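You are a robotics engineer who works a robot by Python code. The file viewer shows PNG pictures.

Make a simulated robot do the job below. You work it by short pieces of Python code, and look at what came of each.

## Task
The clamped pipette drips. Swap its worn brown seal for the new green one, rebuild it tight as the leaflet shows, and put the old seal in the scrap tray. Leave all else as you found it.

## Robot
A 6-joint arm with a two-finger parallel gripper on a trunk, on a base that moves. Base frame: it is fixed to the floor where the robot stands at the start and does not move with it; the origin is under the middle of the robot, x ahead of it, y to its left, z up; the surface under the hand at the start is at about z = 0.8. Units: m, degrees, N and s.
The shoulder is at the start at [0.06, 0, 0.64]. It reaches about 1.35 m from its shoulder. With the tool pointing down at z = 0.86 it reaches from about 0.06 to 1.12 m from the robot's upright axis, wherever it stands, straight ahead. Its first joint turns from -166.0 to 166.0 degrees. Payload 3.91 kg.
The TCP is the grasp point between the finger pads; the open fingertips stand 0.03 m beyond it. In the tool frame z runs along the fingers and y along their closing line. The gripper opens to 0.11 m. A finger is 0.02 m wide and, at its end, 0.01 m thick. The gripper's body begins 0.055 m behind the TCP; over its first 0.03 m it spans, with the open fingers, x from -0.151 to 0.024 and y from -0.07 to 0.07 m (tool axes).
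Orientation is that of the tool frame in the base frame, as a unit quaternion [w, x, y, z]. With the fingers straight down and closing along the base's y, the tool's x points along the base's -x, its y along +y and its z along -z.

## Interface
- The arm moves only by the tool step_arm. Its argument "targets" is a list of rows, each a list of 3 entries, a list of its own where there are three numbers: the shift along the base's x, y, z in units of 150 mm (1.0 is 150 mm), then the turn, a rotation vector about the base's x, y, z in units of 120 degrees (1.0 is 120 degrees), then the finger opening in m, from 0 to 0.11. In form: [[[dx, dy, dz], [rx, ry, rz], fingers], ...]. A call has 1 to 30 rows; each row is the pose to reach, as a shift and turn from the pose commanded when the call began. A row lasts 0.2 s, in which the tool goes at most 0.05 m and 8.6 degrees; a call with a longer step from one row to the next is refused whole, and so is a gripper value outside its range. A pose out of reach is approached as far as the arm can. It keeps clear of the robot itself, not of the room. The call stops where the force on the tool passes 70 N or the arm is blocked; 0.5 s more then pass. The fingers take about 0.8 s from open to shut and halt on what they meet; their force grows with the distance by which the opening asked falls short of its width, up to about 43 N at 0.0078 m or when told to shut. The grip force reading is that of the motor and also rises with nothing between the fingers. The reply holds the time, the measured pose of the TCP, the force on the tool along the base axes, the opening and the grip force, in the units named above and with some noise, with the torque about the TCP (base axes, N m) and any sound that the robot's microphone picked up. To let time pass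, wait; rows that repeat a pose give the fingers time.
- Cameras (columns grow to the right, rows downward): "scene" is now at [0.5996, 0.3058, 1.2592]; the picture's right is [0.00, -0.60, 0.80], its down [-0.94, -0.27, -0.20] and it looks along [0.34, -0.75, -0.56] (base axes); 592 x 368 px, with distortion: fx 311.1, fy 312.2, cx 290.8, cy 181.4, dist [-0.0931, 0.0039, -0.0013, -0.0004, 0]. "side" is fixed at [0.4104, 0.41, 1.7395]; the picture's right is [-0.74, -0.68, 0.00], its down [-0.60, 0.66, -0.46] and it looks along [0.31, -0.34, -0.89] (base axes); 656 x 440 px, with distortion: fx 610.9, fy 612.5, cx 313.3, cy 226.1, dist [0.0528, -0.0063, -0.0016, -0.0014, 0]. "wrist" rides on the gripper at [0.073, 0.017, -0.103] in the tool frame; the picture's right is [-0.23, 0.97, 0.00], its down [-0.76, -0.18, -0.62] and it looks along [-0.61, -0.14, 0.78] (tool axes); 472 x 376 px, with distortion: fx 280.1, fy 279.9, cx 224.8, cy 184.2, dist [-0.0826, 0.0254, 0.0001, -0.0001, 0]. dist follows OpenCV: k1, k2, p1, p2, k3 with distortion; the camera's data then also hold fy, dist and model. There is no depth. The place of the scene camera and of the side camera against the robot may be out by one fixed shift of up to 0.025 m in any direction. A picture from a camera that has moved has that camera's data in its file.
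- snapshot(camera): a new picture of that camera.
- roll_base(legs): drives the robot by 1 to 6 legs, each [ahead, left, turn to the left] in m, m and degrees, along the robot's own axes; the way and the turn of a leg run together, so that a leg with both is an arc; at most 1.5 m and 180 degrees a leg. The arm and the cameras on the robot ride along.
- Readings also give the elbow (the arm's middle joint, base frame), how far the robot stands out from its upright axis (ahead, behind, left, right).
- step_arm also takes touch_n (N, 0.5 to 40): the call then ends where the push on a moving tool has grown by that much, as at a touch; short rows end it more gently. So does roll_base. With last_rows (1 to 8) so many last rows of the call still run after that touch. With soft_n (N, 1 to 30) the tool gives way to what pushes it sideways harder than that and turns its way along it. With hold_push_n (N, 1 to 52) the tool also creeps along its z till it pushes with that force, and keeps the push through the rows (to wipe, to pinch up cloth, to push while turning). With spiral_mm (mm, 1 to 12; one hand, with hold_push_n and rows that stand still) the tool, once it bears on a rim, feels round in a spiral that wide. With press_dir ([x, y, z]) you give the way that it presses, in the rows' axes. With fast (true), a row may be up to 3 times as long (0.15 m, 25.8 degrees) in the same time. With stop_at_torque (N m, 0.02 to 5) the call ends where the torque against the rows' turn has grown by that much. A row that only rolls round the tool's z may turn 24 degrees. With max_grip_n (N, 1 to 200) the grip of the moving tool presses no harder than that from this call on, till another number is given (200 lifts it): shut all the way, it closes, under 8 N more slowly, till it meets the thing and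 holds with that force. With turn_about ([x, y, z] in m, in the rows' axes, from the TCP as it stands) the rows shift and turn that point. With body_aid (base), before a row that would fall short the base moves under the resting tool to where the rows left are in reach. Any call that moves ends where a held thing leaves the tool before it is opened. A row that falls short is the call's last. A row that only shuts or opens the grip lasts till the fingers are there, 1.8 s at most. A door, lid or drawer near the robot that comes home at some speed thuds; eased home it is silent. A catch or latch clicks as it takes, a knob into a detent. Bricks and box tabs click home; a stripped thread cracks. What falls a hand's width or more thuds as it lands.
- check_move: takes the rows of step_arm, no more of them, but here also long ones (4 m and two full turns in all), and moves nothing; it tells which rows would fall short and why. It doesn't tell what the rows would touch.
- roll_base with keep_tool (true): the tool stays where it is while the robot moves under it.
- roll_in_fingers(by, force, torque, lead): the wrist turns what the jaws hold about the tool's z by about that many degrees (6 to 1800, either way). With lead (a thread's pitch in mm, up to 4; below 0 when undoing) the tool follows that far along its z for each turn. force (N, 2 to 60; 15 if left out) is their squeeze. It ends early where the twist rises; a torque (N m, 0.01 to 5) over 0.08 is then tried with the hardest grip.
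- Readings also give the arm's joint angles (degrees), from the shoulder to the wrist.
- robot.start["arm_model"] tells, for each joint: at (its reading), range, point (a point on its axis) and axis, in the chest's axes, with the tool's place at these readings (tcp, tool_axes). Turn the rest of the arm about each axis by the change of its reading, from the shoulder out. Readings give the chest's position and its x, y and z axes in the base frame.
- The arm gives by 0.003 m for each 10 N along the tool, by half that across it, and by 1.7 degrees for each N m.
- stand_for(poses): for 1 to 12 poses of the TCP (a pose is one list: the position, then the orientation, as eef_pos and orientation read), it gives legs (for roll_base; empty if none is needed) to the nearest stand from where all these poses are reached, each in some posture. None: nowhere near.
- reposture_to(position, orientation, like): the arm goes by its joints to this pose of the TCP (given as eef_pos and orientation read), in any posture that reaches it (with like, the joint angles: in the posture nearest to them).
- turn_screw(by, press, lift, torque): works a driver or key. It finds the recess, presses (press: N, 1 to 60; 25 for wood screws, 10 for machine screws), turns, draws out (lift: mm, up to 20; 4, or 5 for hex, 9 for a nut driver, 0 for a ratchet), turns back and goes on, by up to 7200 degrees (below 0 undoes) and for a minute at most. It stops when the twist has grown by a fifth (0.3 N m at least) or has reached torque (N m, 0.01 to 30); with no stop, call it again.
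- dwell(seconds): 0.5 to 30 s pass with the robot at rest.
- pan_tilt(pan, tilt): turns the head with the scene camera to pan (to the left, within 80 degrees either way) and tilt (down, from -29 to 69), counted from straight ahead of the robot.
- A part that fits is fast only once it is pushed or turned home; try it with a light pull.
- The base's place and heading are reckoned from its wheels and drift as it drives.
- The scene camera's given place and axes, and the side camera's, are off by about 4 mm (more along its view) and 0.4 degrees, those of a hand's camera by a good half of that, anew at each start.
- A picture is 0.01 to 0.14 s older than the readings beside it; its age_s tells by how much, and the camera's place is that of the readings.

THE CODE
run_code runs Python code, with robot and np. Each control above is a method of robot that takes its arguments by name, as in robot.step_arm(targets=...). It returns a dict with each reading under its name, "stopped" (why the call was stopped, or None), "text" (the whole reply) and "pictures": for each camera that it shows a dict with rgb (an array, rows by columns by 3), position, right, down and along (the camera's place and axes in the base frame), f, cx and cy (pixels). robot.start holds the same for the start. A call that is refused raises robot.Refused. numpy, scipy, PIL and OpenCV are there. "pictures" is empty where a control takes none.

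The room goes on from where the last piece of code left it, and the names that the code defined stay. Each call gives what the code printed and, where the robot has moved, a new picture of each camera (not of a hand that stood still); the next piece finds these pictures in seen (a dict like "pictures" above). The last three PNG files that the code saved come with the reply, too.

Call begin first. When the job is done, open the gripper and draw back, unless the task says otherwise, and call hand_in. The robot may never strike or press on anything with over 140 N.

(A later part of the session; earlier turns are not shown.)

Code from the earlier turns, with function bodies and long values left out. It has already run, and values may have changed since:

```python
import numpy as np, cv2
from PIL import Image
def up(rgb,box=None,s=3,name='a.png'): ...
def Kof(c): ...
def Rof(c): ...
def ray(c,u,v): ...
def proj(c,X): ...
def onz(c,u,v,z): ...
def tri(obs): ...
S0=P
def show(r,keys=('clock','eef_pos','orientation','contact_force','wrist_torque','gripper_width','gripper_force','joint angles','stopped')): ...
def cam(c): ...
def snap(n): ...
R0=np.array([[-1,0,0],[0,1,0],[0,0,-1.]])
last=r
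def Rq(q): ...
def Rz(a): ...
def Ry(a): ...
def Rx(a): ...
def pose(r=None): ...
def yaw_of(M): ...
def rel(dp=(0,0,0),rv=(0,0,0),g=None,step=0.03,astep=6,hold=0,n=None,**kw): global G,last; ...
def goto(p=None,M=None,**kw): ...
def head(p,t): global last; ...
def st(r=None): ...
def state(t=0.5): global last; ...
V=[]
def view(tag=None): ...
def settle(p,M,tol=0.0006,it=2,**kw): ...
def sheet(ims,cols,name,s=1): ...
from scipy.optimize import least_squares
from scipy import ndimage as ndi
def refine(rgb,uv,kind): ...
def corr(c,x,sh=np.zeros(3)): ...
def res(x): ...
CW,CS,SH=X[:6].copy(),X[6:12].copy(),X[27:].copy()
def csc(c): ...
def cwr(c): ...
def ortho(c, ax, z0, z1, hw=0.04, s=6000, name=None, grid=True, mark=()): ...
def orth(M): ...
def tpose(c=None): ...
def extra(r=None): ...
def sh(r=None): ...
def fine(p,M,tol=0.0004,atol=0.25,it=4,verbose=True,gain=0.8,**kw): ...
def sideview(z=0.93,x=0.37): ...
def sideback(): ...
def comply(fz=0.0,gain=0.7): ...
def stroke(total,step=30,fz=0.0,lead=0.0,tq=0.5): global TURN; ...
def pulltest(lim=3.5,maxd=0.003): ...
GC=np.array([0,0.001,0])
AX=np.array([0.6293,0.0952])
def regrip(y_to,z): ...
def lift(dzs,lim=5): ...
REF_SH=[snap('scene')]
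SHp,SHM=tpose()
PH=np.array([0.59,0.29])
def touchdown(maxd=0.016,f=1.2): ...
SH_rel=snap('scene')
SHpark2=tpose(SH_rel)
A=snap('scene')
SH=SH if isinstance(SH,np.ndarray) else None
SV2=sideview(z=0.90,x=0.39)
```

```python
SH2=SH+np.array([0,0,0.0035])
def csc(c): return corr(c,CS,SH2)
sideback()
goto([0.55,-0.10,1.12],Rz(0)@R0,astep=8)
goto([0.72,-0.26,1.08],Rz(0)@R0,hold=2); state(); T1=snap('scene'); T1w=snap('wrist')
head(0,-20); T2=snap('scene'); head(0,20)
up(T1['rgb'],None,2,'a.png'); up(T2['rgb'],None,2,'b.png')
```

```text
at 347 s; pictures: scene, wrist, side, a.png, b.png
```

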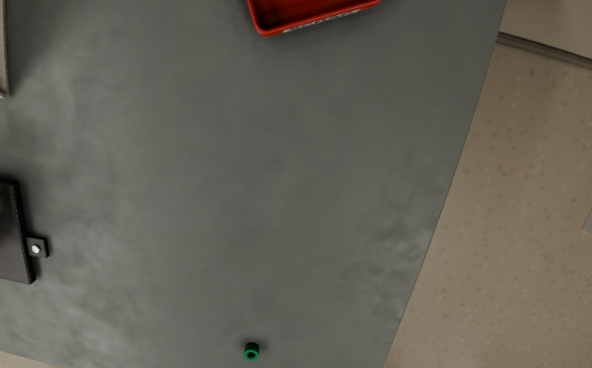

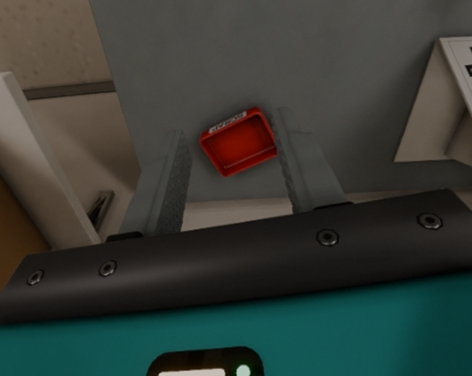

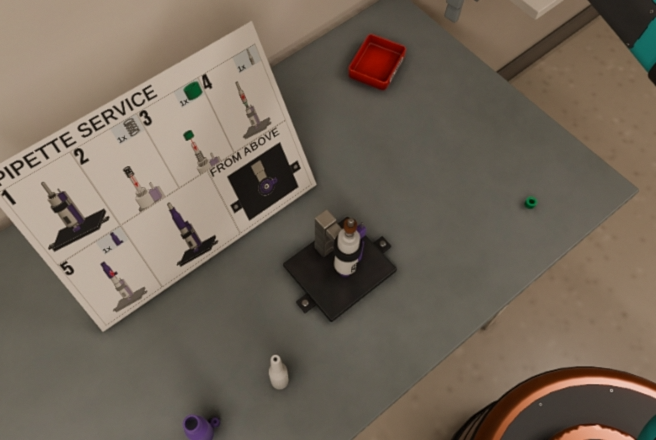

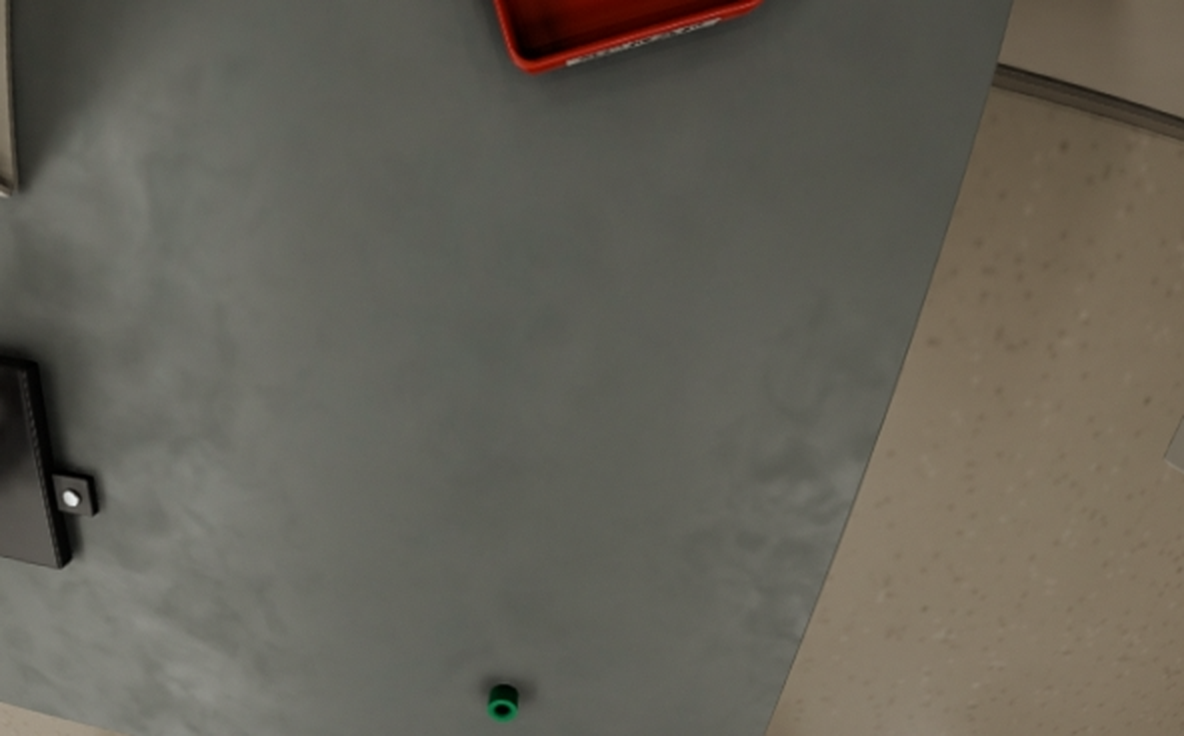

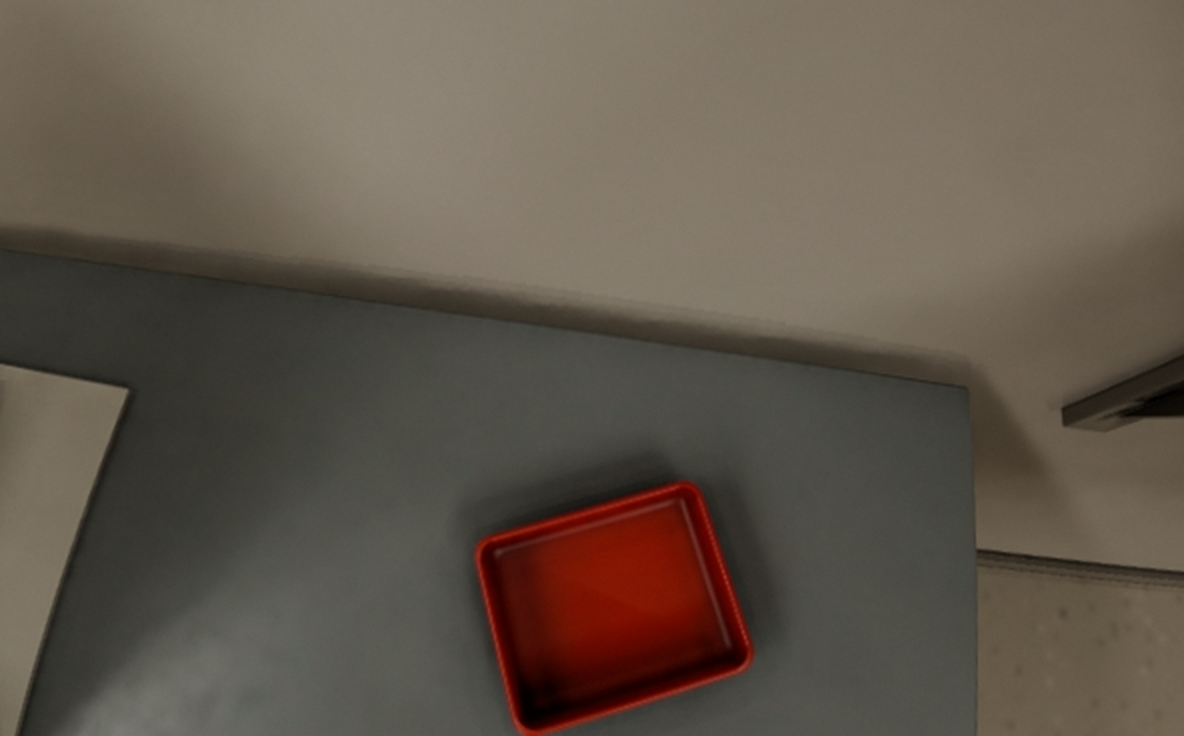

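```python
t1,t2,tw=csc(T1),csc(T2),cwr(T1w)
print('rim corner near-left',tri([(t1,263,35),(t2,261,367),(tw,258,109)]))
for uv in((239,272),(346,241),(376,331),(261,367)): print(onz(t2,*uv,0.825))
print('centre',onz(t2,306,303,0.815))
print('wall/table back',onz(t2,0,125,0.8),onz(t2,250,160,0.8),onz(t2,484,194,0.8))
print('leaflet rear',onz(t2,65,194,0.8),'rail',onz(t2,532,208,0.8))
print('seal',onz(t1,251.5,354.5,0.8125), onz(csc(V[0]['scene']),507,244.5,0.8125))
# shelf corner
print(tri([(S0['side'],535,19),(tw,3,72)]), tri([(S0['side'],535,19),(csc(S0['scene']),359,257)]))
```

```text
rim corner near-left (array([ 0.8143, -0.2371,  0.8223]), [0.0025, 0.0009, 0.0028])
[ 0.8873 -0.2175  0.825 ]
[ 0.9134 -0.3094  0.825 ]
[ 0.8399 -0.3302  0.825 ]
[ 0.814  -0.2378  0.825 ]
centre [ 0.8622 -0.2742  0.815 ]
wall/table back [1.0491 0.0877 0.8   ] [ 1.0013 -0.2192  0.8   ] [ 0.9636 -0.4623  0.8   ]
leaflet rear [ 0.9635 -0.025   0.8   ] rail [ 0.9478 -0.5145  0.8   ]
seal [ 0.4747 -0.2146  0.8125] [ 0.4775 -0.2156  0.8125]
(array([ 0.6698, -0.4346,  0.9586]), [0.0014, 0.0014]) (array([ 0.6966, -0.5304,  0.8709]), [0.0015, 0.0015])
at 347 s; pictures: none, as the robot has not moved
```

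```python
def at(xy,z,M): return np.array([xy[0],xy[1],z])-M@GC
M=Rz(-9)@R0
goto([0.62,-0.10,1.12],M)
goto(at(AX,1.10,M),M,g=0.036,hold=1)
fine(at(AX,1.04,M),M,it=2); A=snap('scene')
rel([0,0,-0.039],step=0.008,hold=1,touch_n=3)
fine(at(AX,1.001,M),M,it=3); sh()
OS_pre=snap('scene'); OS_prew=snap('wrist')
up(A['rgb'],None,2,'a.png'); up(OS_prew['rgb'],(150,60,310,220),6,'b.png')
```

```text
fine 2 err mm [-0.6878  0.0056 -0.9268] deg [-0.0986 -0.1166 -0.1043]
fine 3 err mm [-0.7648  0.5101  0.048 ] deg [-0.0714 -0.2265 -0.1032]
p [0.6296 0.0947 1.002 ] yaw -8.8 F [0.22, -0.01, 0.21] T [0.02, 0.01, 0.02] w 0.0362 0.0
at 362 s; pictures: scene, wrist, side, a.png, b.png
```

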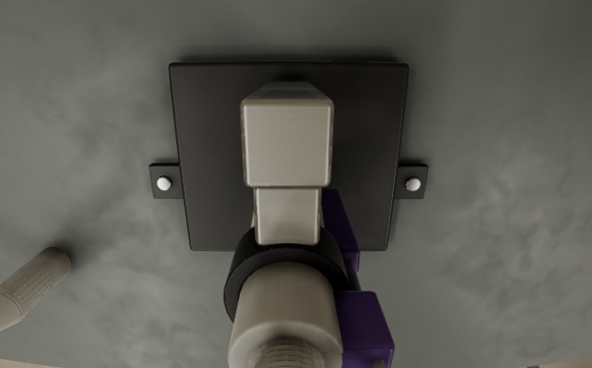

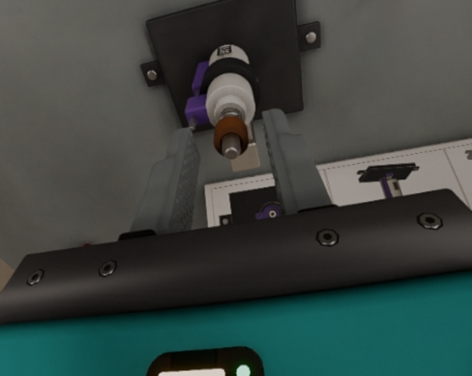

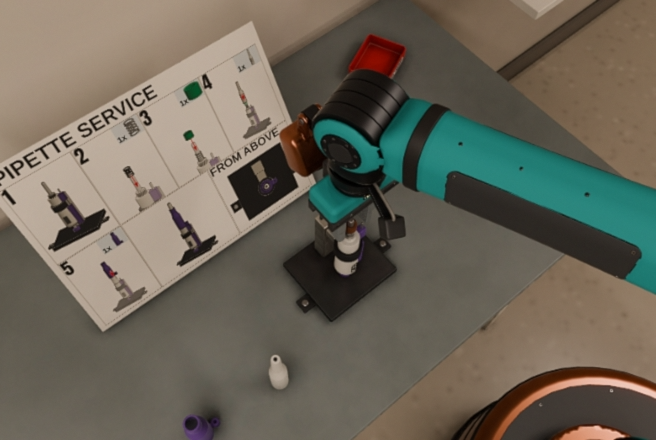

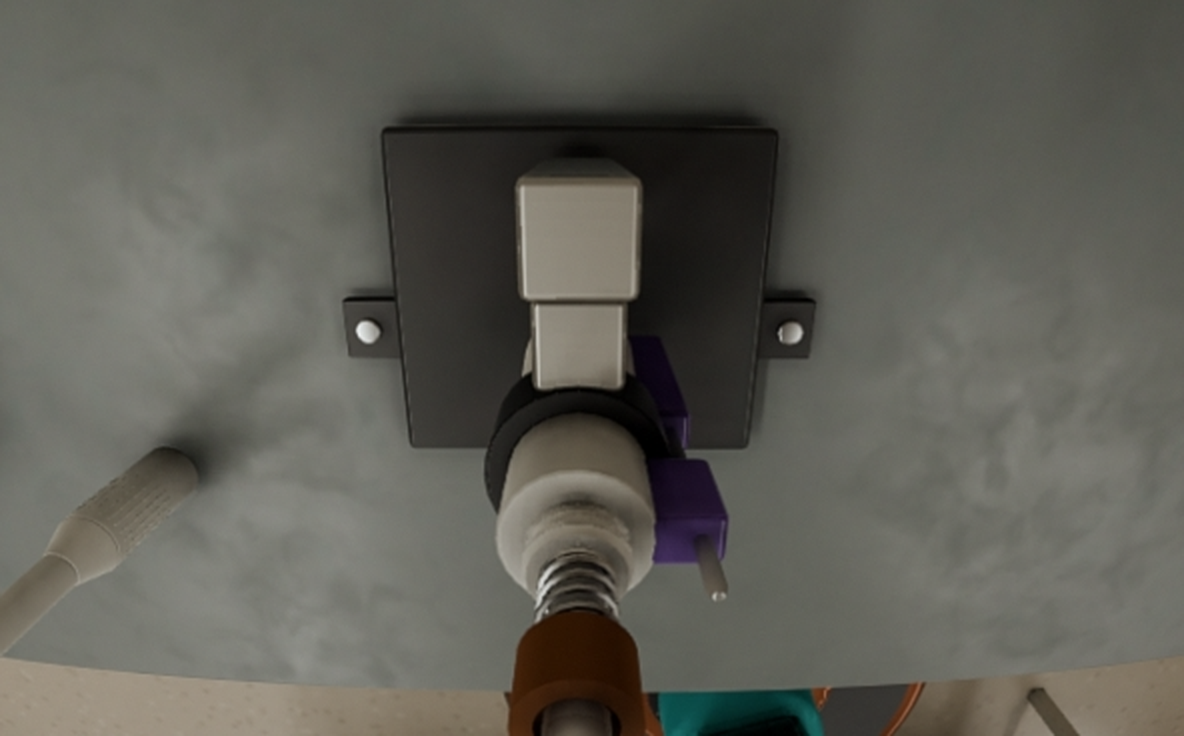

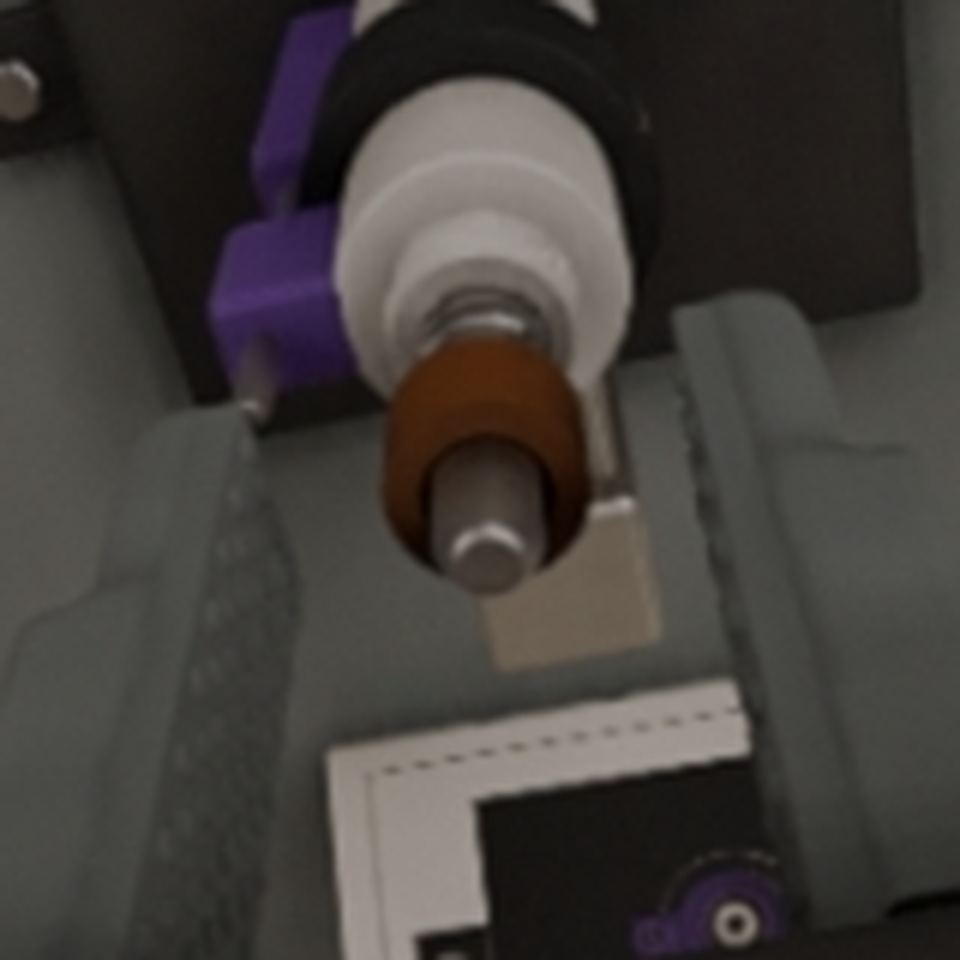

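```python
rel(g=0.025,hold=1); rel(g=0.0,hold=3,max_grip_n=15); state(0.7); sh()
OS_g=snap('scene'); OS_gw=snap('wrist'); OSp,OSM=tpose(OS_g); print(OSp)
REF_OS=[(OS_g,OS_gw)]
for dz in ([0.002,0.003],[0.007],[0.008],[0.007],[0.015]):
    lift(dz); REF_OS.append((snap('scene'),snap('wrist')))
sheet([w['rgb'][60:200,160:300] for c,w in REF_OS],3,'a.png',4)
```

```text
p [0.6295 0.0952 1.0021] yaw -8.8 F [0.7, 1.35, -0.11] T [0.03, 0.0, 0.01] w 0.0175 12.9
[0.6298 0.0942 1.0011]
[0.6298 0.0942 1.0027] z [-0.0032  0.0001] F [0.91, 2.0, -0.19] T [0.04, -0.03, 0.0] 0.0175
[0.6298 0.0942 1.0058] z [-0.0033  0.0002] F [0.89, 1.92, -0.45] T [0.08, -0.03, 0.03] 0.0175
[0.6296 0.0951 1.0132] z [-0.0036 -0.0011] F [-0.09, -0.18, 0.17] T [-0.03, -0.04, 0.04] 0.0175
[0.6297 0.0949 1.0211] z [-0.0037 -0.0011] F [0.03, -0.1, -0.12] T [0.0, 0.03, 0.01] 0.0175
[0.6295 0.0949 1.0274] z [-0.0039 -0.0011] F [-0.22, 0.46, 0.11] T [0.03, 0.0, -0.03] 0.0175
[0.6295 0.0947 1.0419] z [-0.004  -0.0011] F [-0.06, 0.33, -0.18] T [-0.01, 0.0, -0.01] 0.0175
at 373 s; pictures: scene, wrist, side, a.png
```

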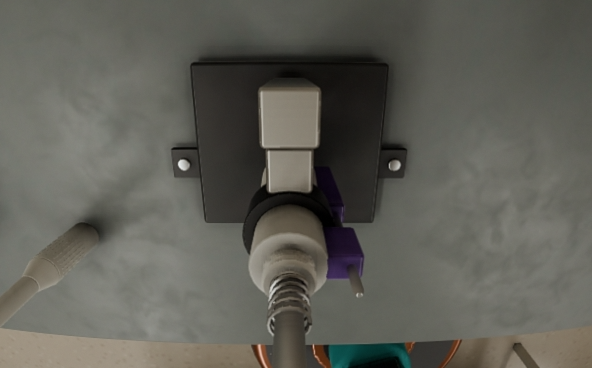

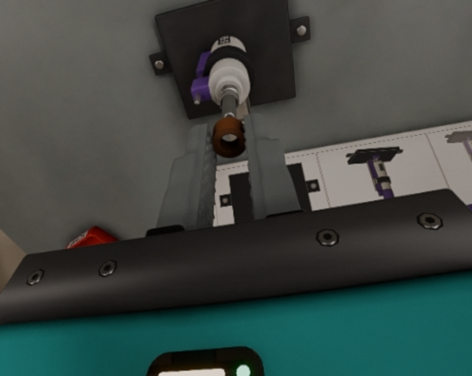

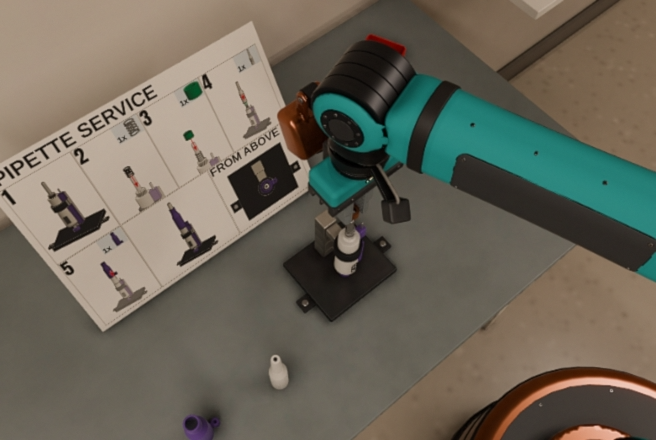

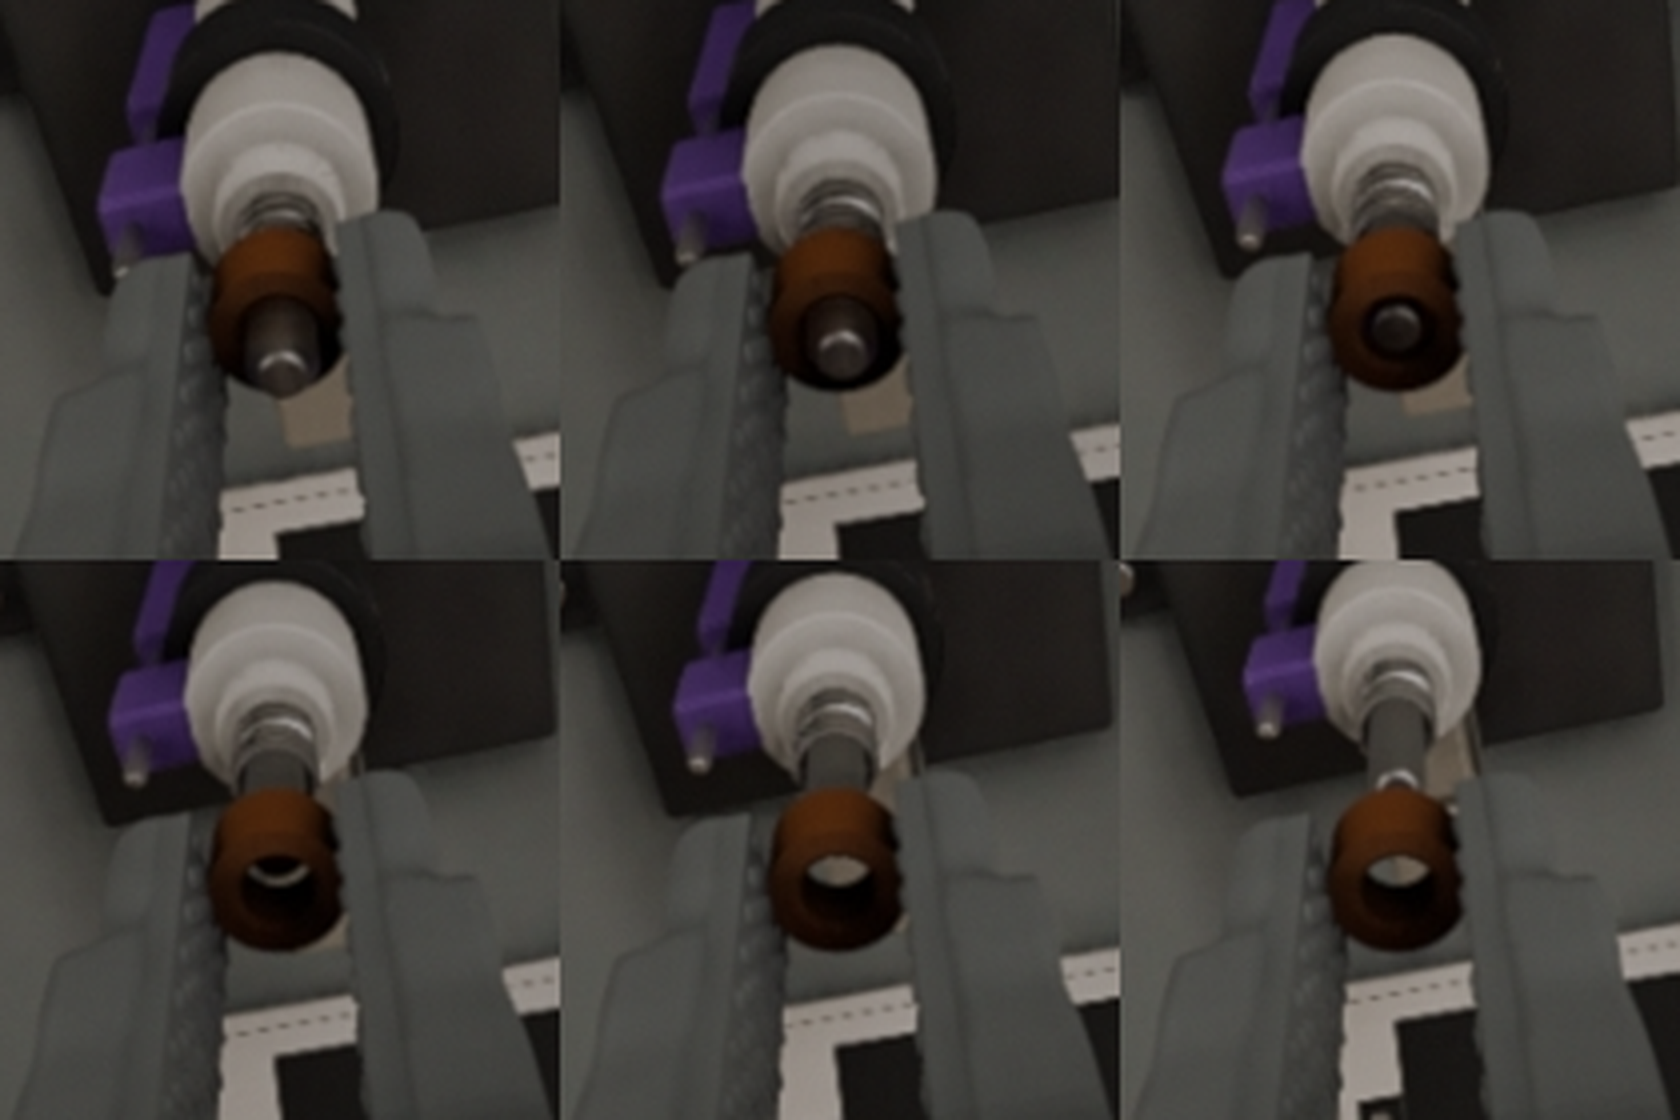

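```python
rel([0,0,0.05],step=0.015)
TR=np.array([0.8637,-0.2737]); MT=Rz(105.6)@R0
goto([0.68,-0.20,1.09],Rz(40)@R0,step=0.025,astep=7)
goto([0.74,-0.27,1.05],MT,step=0.025,astep=7,hold=1)
head(75,0)
goto([TR[0],TR[1],1.00],MT,step=0.02,hold=2); st()
goto([TR[0],TR[1],0.89],MT,step=0.015,hold=2,touch_n=4); state(); st()
w=snap('wrist'); im=np.array(w['rgb']).copy()
for z in (0.80,0.823):
    q=proj(cwr(w),[pose()[0][0],pose()[0][1],z])[0]; cv2.circle(im,(int(round(q[0])),int(round(q[1]))),2,(0,255,255),-1)
up(im,None,2.5,'a.png')
```

```text
t 384.7 p [ 0.8636 -0.2754  0.9982] yaw 105.7 z [-0.0012 -0.0016 -1.    ] F [0.83, 0.61, -0.19] T [0.02, -0.05, 0.0] w 0.0175 gf 12.0 J [18.9, 25.5, 0.0, 63.8, -0.2, 90.6, -124.5] {}
t 390.1 p [ 0.8649 -0.2741  0.8894] yaw 105.7 z [-0.0012 -0.0016 -1.    ] F [-0.23, -0.07, 0.28] T [-0.03, -0.01, -0.01] w 0.0175 gf 12.7 J [18.7, 25.7, 0.0, 74.8, -0.2, 79.3, -124.4] {}
at 390 s; pictures: scene, wrist, side, a.png
```

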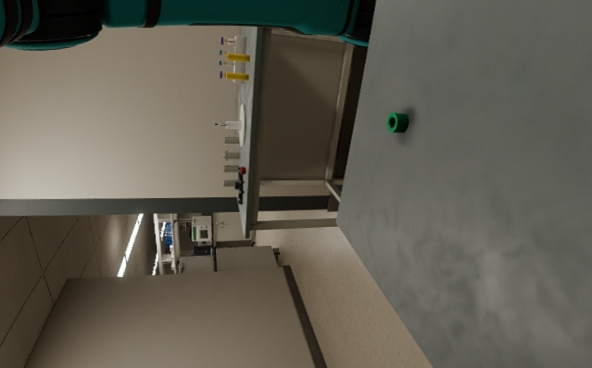

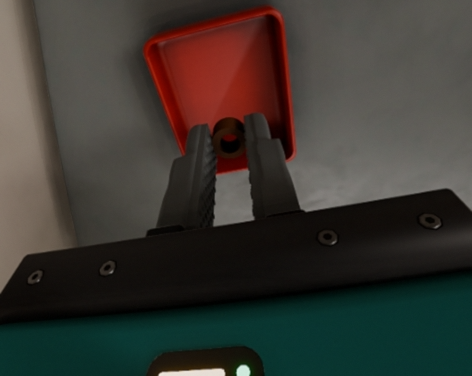

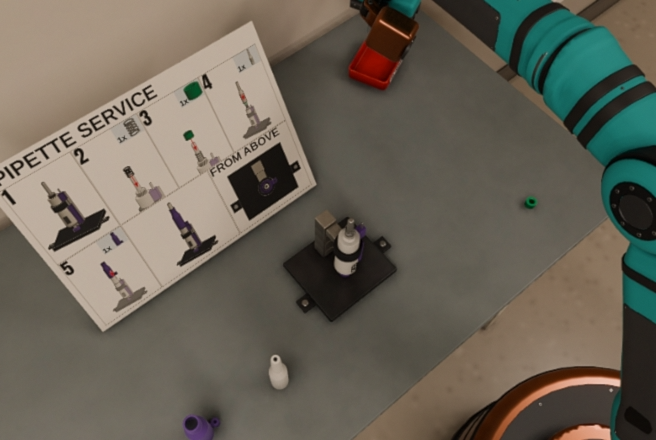

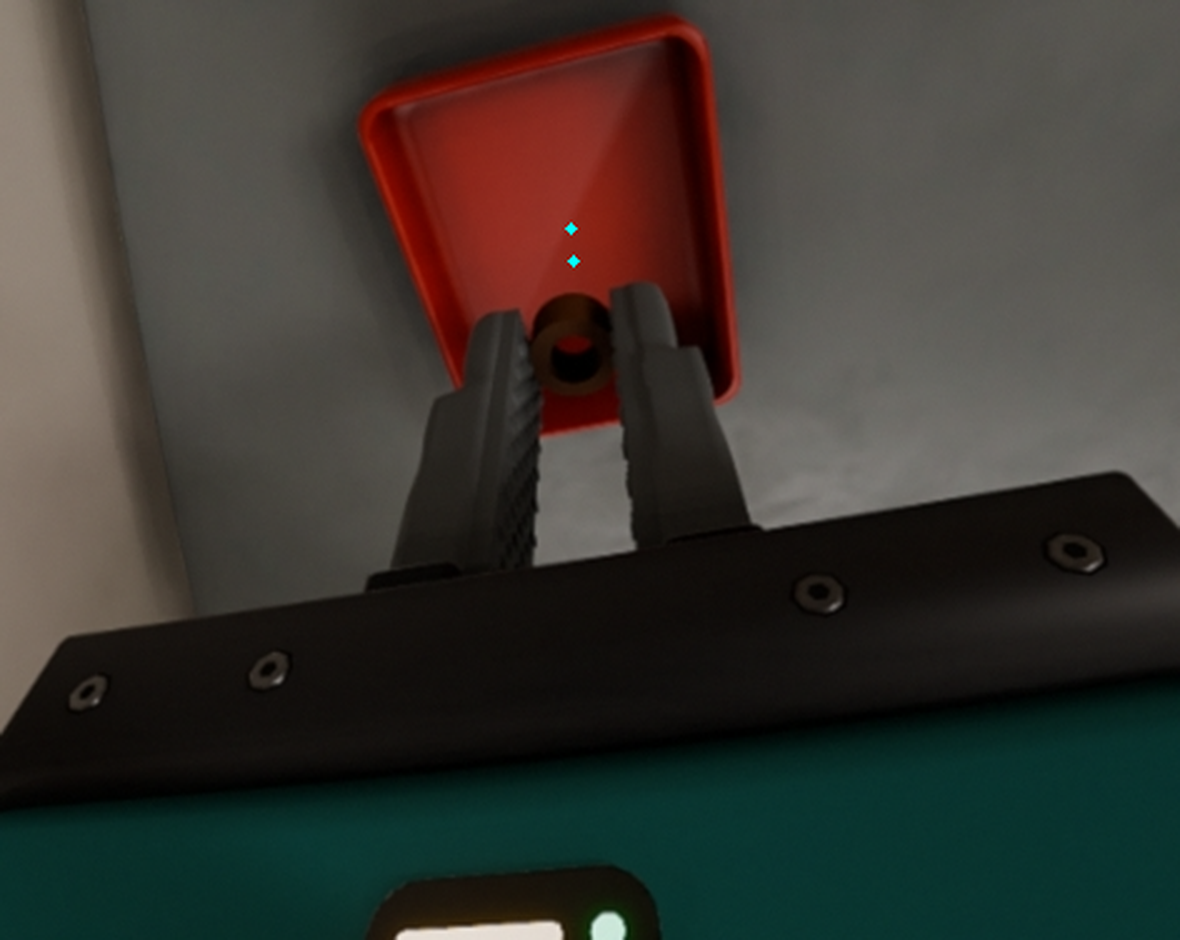

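```python
goto([TR[0],TR[1],0.846],MT,step=0.008,hold=2,touch_n=3); sh()
rel([0,0,-0.016],step=0.001,touch_n=2); state(); sh()
if pose()[0][2]<0.840:
    rel(g=0.022,hold=2); rel(g=0.027,hold=2); sh()
    rel([0,0,0.05],step=0.008,hold=1); A=snap('wrist')
    rel([0,0,0.09],step=0.02,hold=1); sh()
    up(A['rgb'],None,2,'a.png')
```

```text
p [ 0.8635 -0.2719  0.8461] yaw 105.3 F [-0.32, -0.08, -0.14] T [0.01, -0.02, 0.0] w 0.0175 12.8
STOP: stopped in row 12: the force on the tool changed by as much as was asked; the commanded pose now lies on the row's line, as far along as the tool got
p [ 0.8644 -0.2728  0.8372] yaw 105.3 F [0.14, -0.25, 0.16] T [0.03, 0.01, -0.02] w 0.0175 12.4
p [ 0.8647 -0.2729  0.8369] yaw 105.3 F [0.1, -0.12, -0.17] T [0.0, 0.03, 0.02] w 0.0274 0.2
p [ 0.8648 -0.2742  0.9768] yaw 105.3 F [0.0, -0.6, 0.1] T [-0.03, 0.01, 0.01] w 0.0274 0.1
at 401 s; pictures: scene, wrist, side, a.png
```

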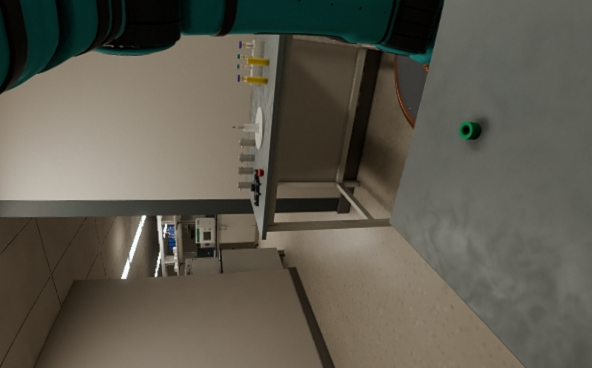

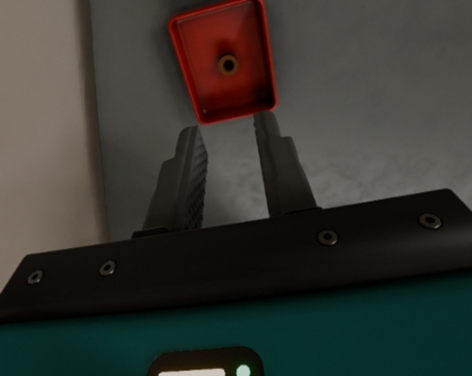

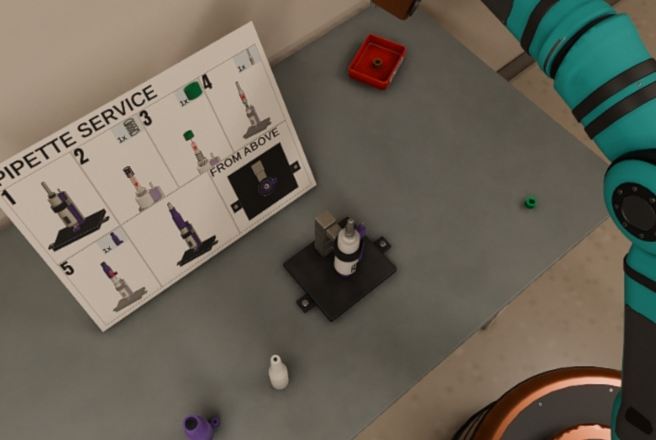

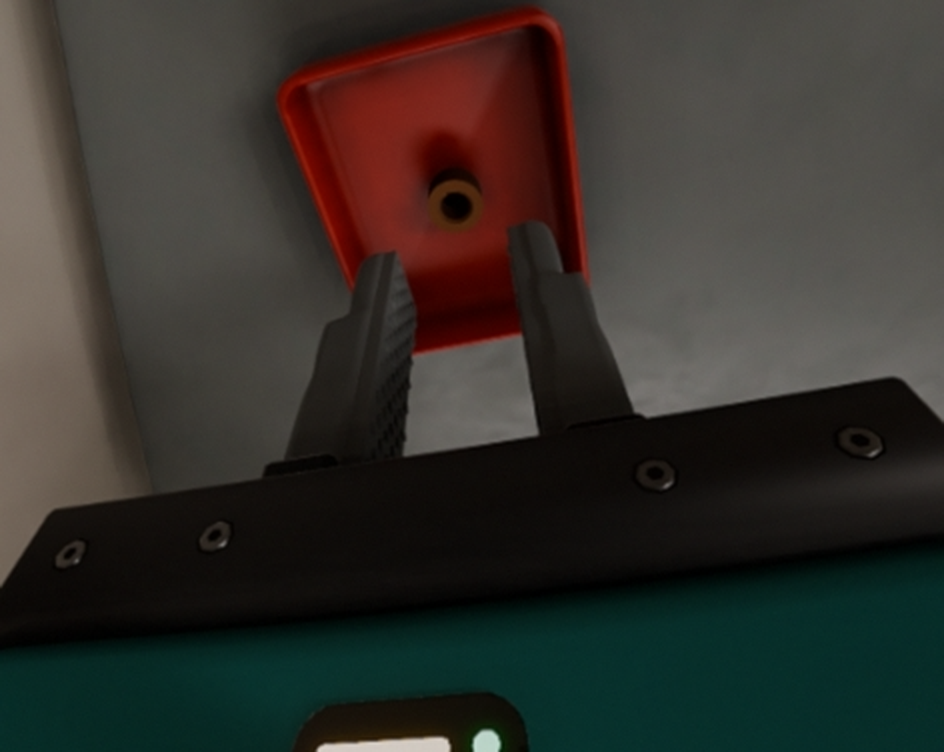

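```python
goto([0.70,-0.25,1.03],MT,step=0.03)
head(0,20)
GS=np.array([0.476,-0.215])
M=Rz(81)@R0
goto(at(GS,0.98,M),M,g=0.045,astep=7); goto(at(GS,0.895,M),M,hold=2); state(0.7); G1=snap('scene')
M=Rz(-9)@R0
goto(at(GS,0.895,M),M,hold=2,astep=8); state(0.7); G2=snap('scene'); G2w=snap('wrist')
def circ(c,xy,z,r,n=60):
    t=np.linspace(0,2*np.pi,n); return proj(c,np.stack([xy[0]+r*np.cos(t),xy[1]+r*np.sin(t),np.full(n,z)],1))
def overlay(c,curves,box,s):
    im=Image.fromarray(np.clip(255*(np.asarray(c['rgb'])/255.)**0.7,0,255).astype(np.uint8)).crop(box); im=np.array(im.resize((int(im.width*s),int(im.height*s)),Image.BICUBIC))
    for q in curves:
        for u,v in q: cv2.circle(im,(int(round((u-box[0]+0.5)*s-0.5)),int(round((v-box[1]+0.5)*s-0.5))),1,(255,255,0),-1)
    return im
def gmask(c):
    a=np.asarray(c['rgb']).astype(float); m=(a[...,1]-a[...,0])>0.25*a[...,1]+4; m&=(a[...,1]>a[...,2]*1.15)
    l,n=ndi.label(m); k=np.argmax(ndi.sum(m,l,range(1,n+1)))+1; return ndi.binary_fill_holes(l==k)
def cylsil(c,xy,z0,z1,r):
    return cv2.convexHull(np.vstack([circ(c,xy,z0,r),circ(c,xy,z1,r)]).astype(np.float32))
def fitcyl(cs,xy,z0=0.80,z1=0.8125,r=0.009):
    E=[]
    for c in cs:
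        m=gmask(c); ct=max(cv2.findContours(m.astype(np.uint8),cv2.RETR_EXTERNAL,cv2.CHAIN_APPROX_NONE)[0],key=len)[:,0].astype(float); E.append(ct)
    def f(x):
        o=[]
        for c,ct in zip(cs,E):
            h=cylsil(c,x[:2],z0+x[3],z1+x[3],x[2]); o+=[cv2.pointPolygonTest(h,(float(u),float(v)),True)-0.5 for u,v in ct]
        return np.array(o+[x[3]*300])
    s=least_squares(f,[xy[0],xy[1],r,0],diff_step=None,x_scale=0.001,jac=lambda x:np.stack([(f(x+e)-f(x-e))/2e-4 for e in np.eye(4)*1e-4],1),loss='soft_l1'); return s.x,np.sqrt(np.mean(s.fun**2))
x,e=fitcyl([csc(G1),csc(G2)],GS); print(x,e)
GS=x[:2]
ims=[]
for c in (csc(G1),csc(G2),cwr(G2w)):
    u,v=proj(c,[GS[0],GS[1],0.806])[0].astype(int); ims.append(overlay(c,[circ(c,GS,0.8125+x[3],x[2]),circ(c,GS,0.80+x[3],x[2])],(u-45,v-45,u+45,v+45),6))
sheet(ims,3,'a.png')
```

```text
[ 0.4781 -0.2136  0.0089  0.0038] 0.6496984182034482
at 413 s; pictures: scene, wrist, side, a.png
```

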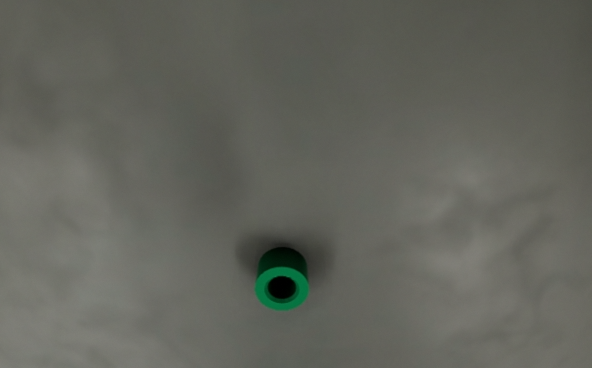

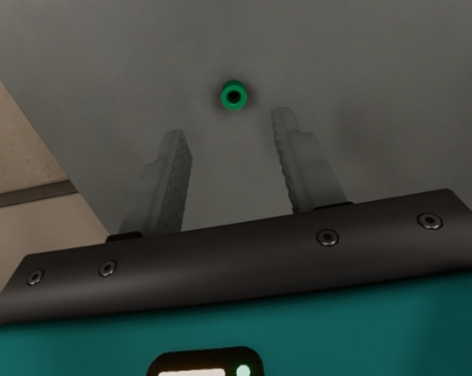

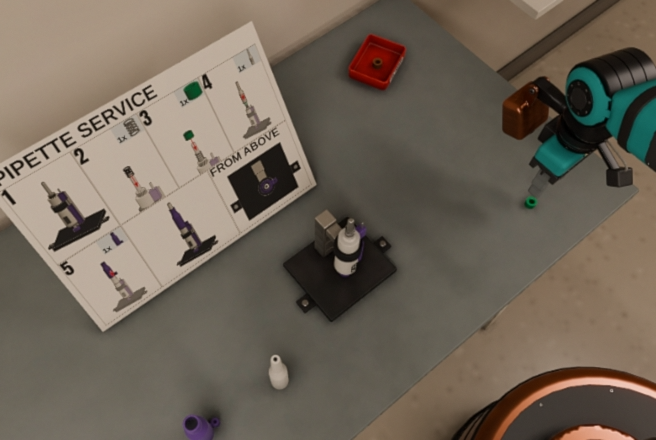

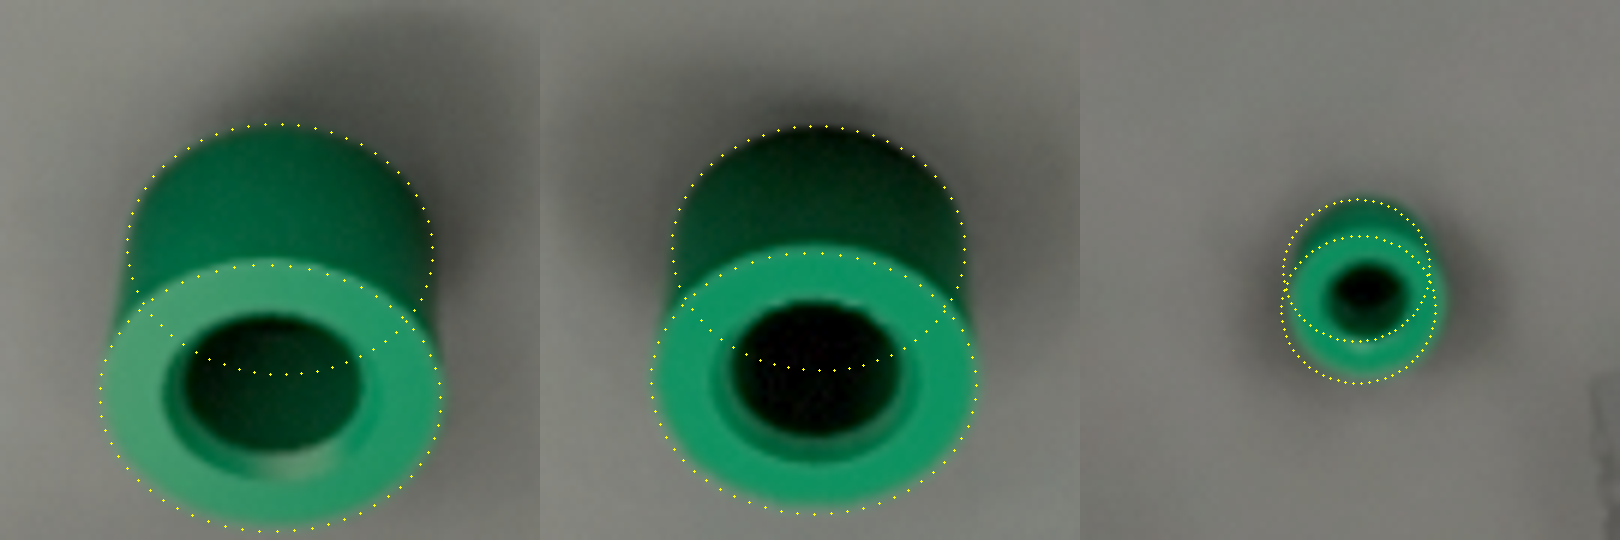

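```python
M=Rz(-9)@R0
goto(at(GS,0.855,M),M,g=0.036,step=0.01,hold=1)
fine(at(GS,0.85,M),M,it=2)
rel([0,0,-0.0175],step=0.004,hold=1,touch_n=3)
fine(at(GS,0.8325,M),M,it=3,touch_n=3); sh()
A=snap('wrist')
rel(g=0.025,hold=1); rel(g=0.0,hold=3,max_grip_n=18); state(0.7); sh()
B=snap('wrist'); GSp,GSM=tpose(); print(GSp,GSM)
rel([0,0,0.03],step=0.006,hold=2); sh(); C=snap('wrist')
sheet([w['rgb'][80:190,175:285] for w in (A,B,C,REF_OS[-1][1])],4,'a.png',4)
```

```text
fine 2 err mm [-0.5958 -0.2436  0.1033] deg [-0.278  -0.0635  0.2212]
fine 3 err mm [-0.8531 -0.5492  0.6467] deg [ 0.1606 -0.263   0.2205]
p [ 0.4789 -0.213   0.8318] yaw -9.3 F [-0.41, 0.47, -0.16] T [0.0, 0.01, 0.0] w 0.0363 0.1
p [ 0.4766 -0.2144  0.8317] yaw -9.3 F [-0.06, 0.1, 0.47] T [0.03, 0.01, 0.01] w 0.0172 16.0
[ 0.478  -0.2142  0.8318] [[-0.987   0.1604 -0.0016]
 [ 0.1604  0.987  -0.0013]
 [ 0.0014 -0.0015 -1.    ]]
p [ 0.4786 -0.2134  0.8623] yaw -9.3 F [-0.46, 0.08, 0.32] T [0.02, 0.02, 0.02] w 0.0172 15.7
at 430 s; pictures: scene, wrist, side, a.png
```

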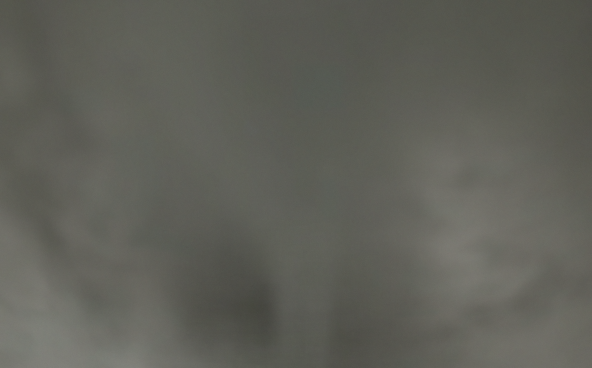

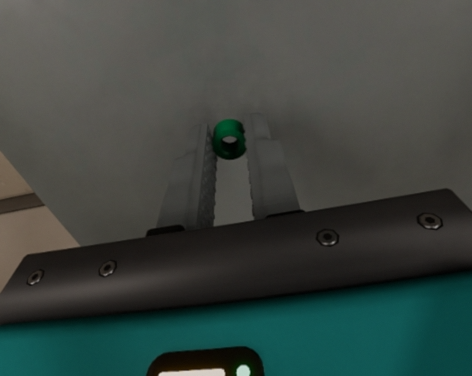

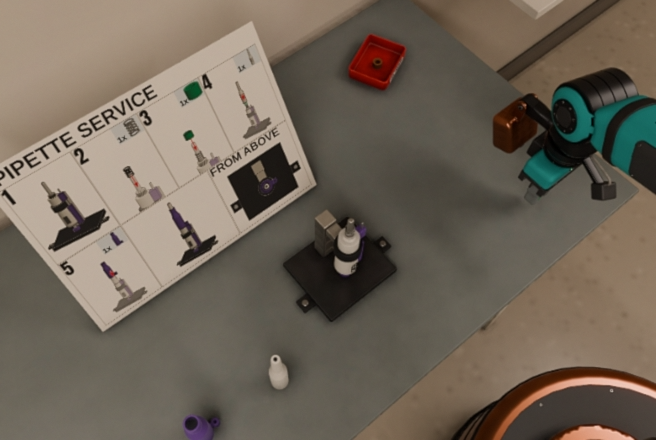

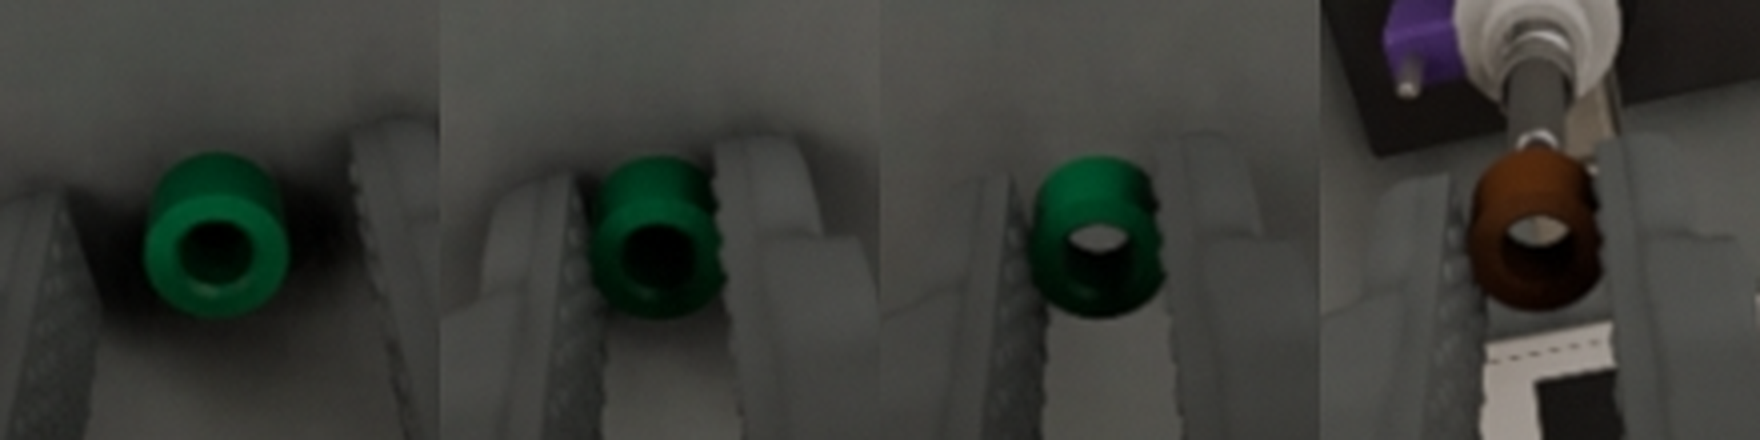

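```python
goto([GS[0],GS[1],1.08],GSM,step=0.03)
TG=np.array([0.6290,0.0947])
goto([TG[0],TG[1],1.08],GSM,step=0.025,hold=1)
goto([TG[0],TG[1],1.042],GSM,step=0.01,hold=2)
fine([TG[0],TG[1],1.042],GSM,it=3); A=snap('wrist'); As=snap('scene')
rel([0,0,-0.013],step=0.003,hold=1,touch_n=2)
fine([TG[0],TG[1],1.029],GSM,it=4,gain=0.6); sh(); B=snap('wrist')
sheet([w['rgb'][70:180,175:285] for w in (A,REF_OS[-1][1],B,REF_OS[-2][1])],4,'a.png',4)
```

```text
fine 3 err mm [ 0.2045 -0.0557 -0.0649] deg [ 0.0465 -0.0037 -0.0026]
fine 2 err mm [-0.07   -0.0415  0.2051] deg [ 0.0897 -0.1204 -0.0069]
p [0.6281 0.0952 1.0309] yaw -9.2 F [0.12, 0.14, 0.08] T [-0.03, -0.02, -0.01] w 0.0172 15.8
at 447 s; pictures: scene, wrist, side, a.png
```

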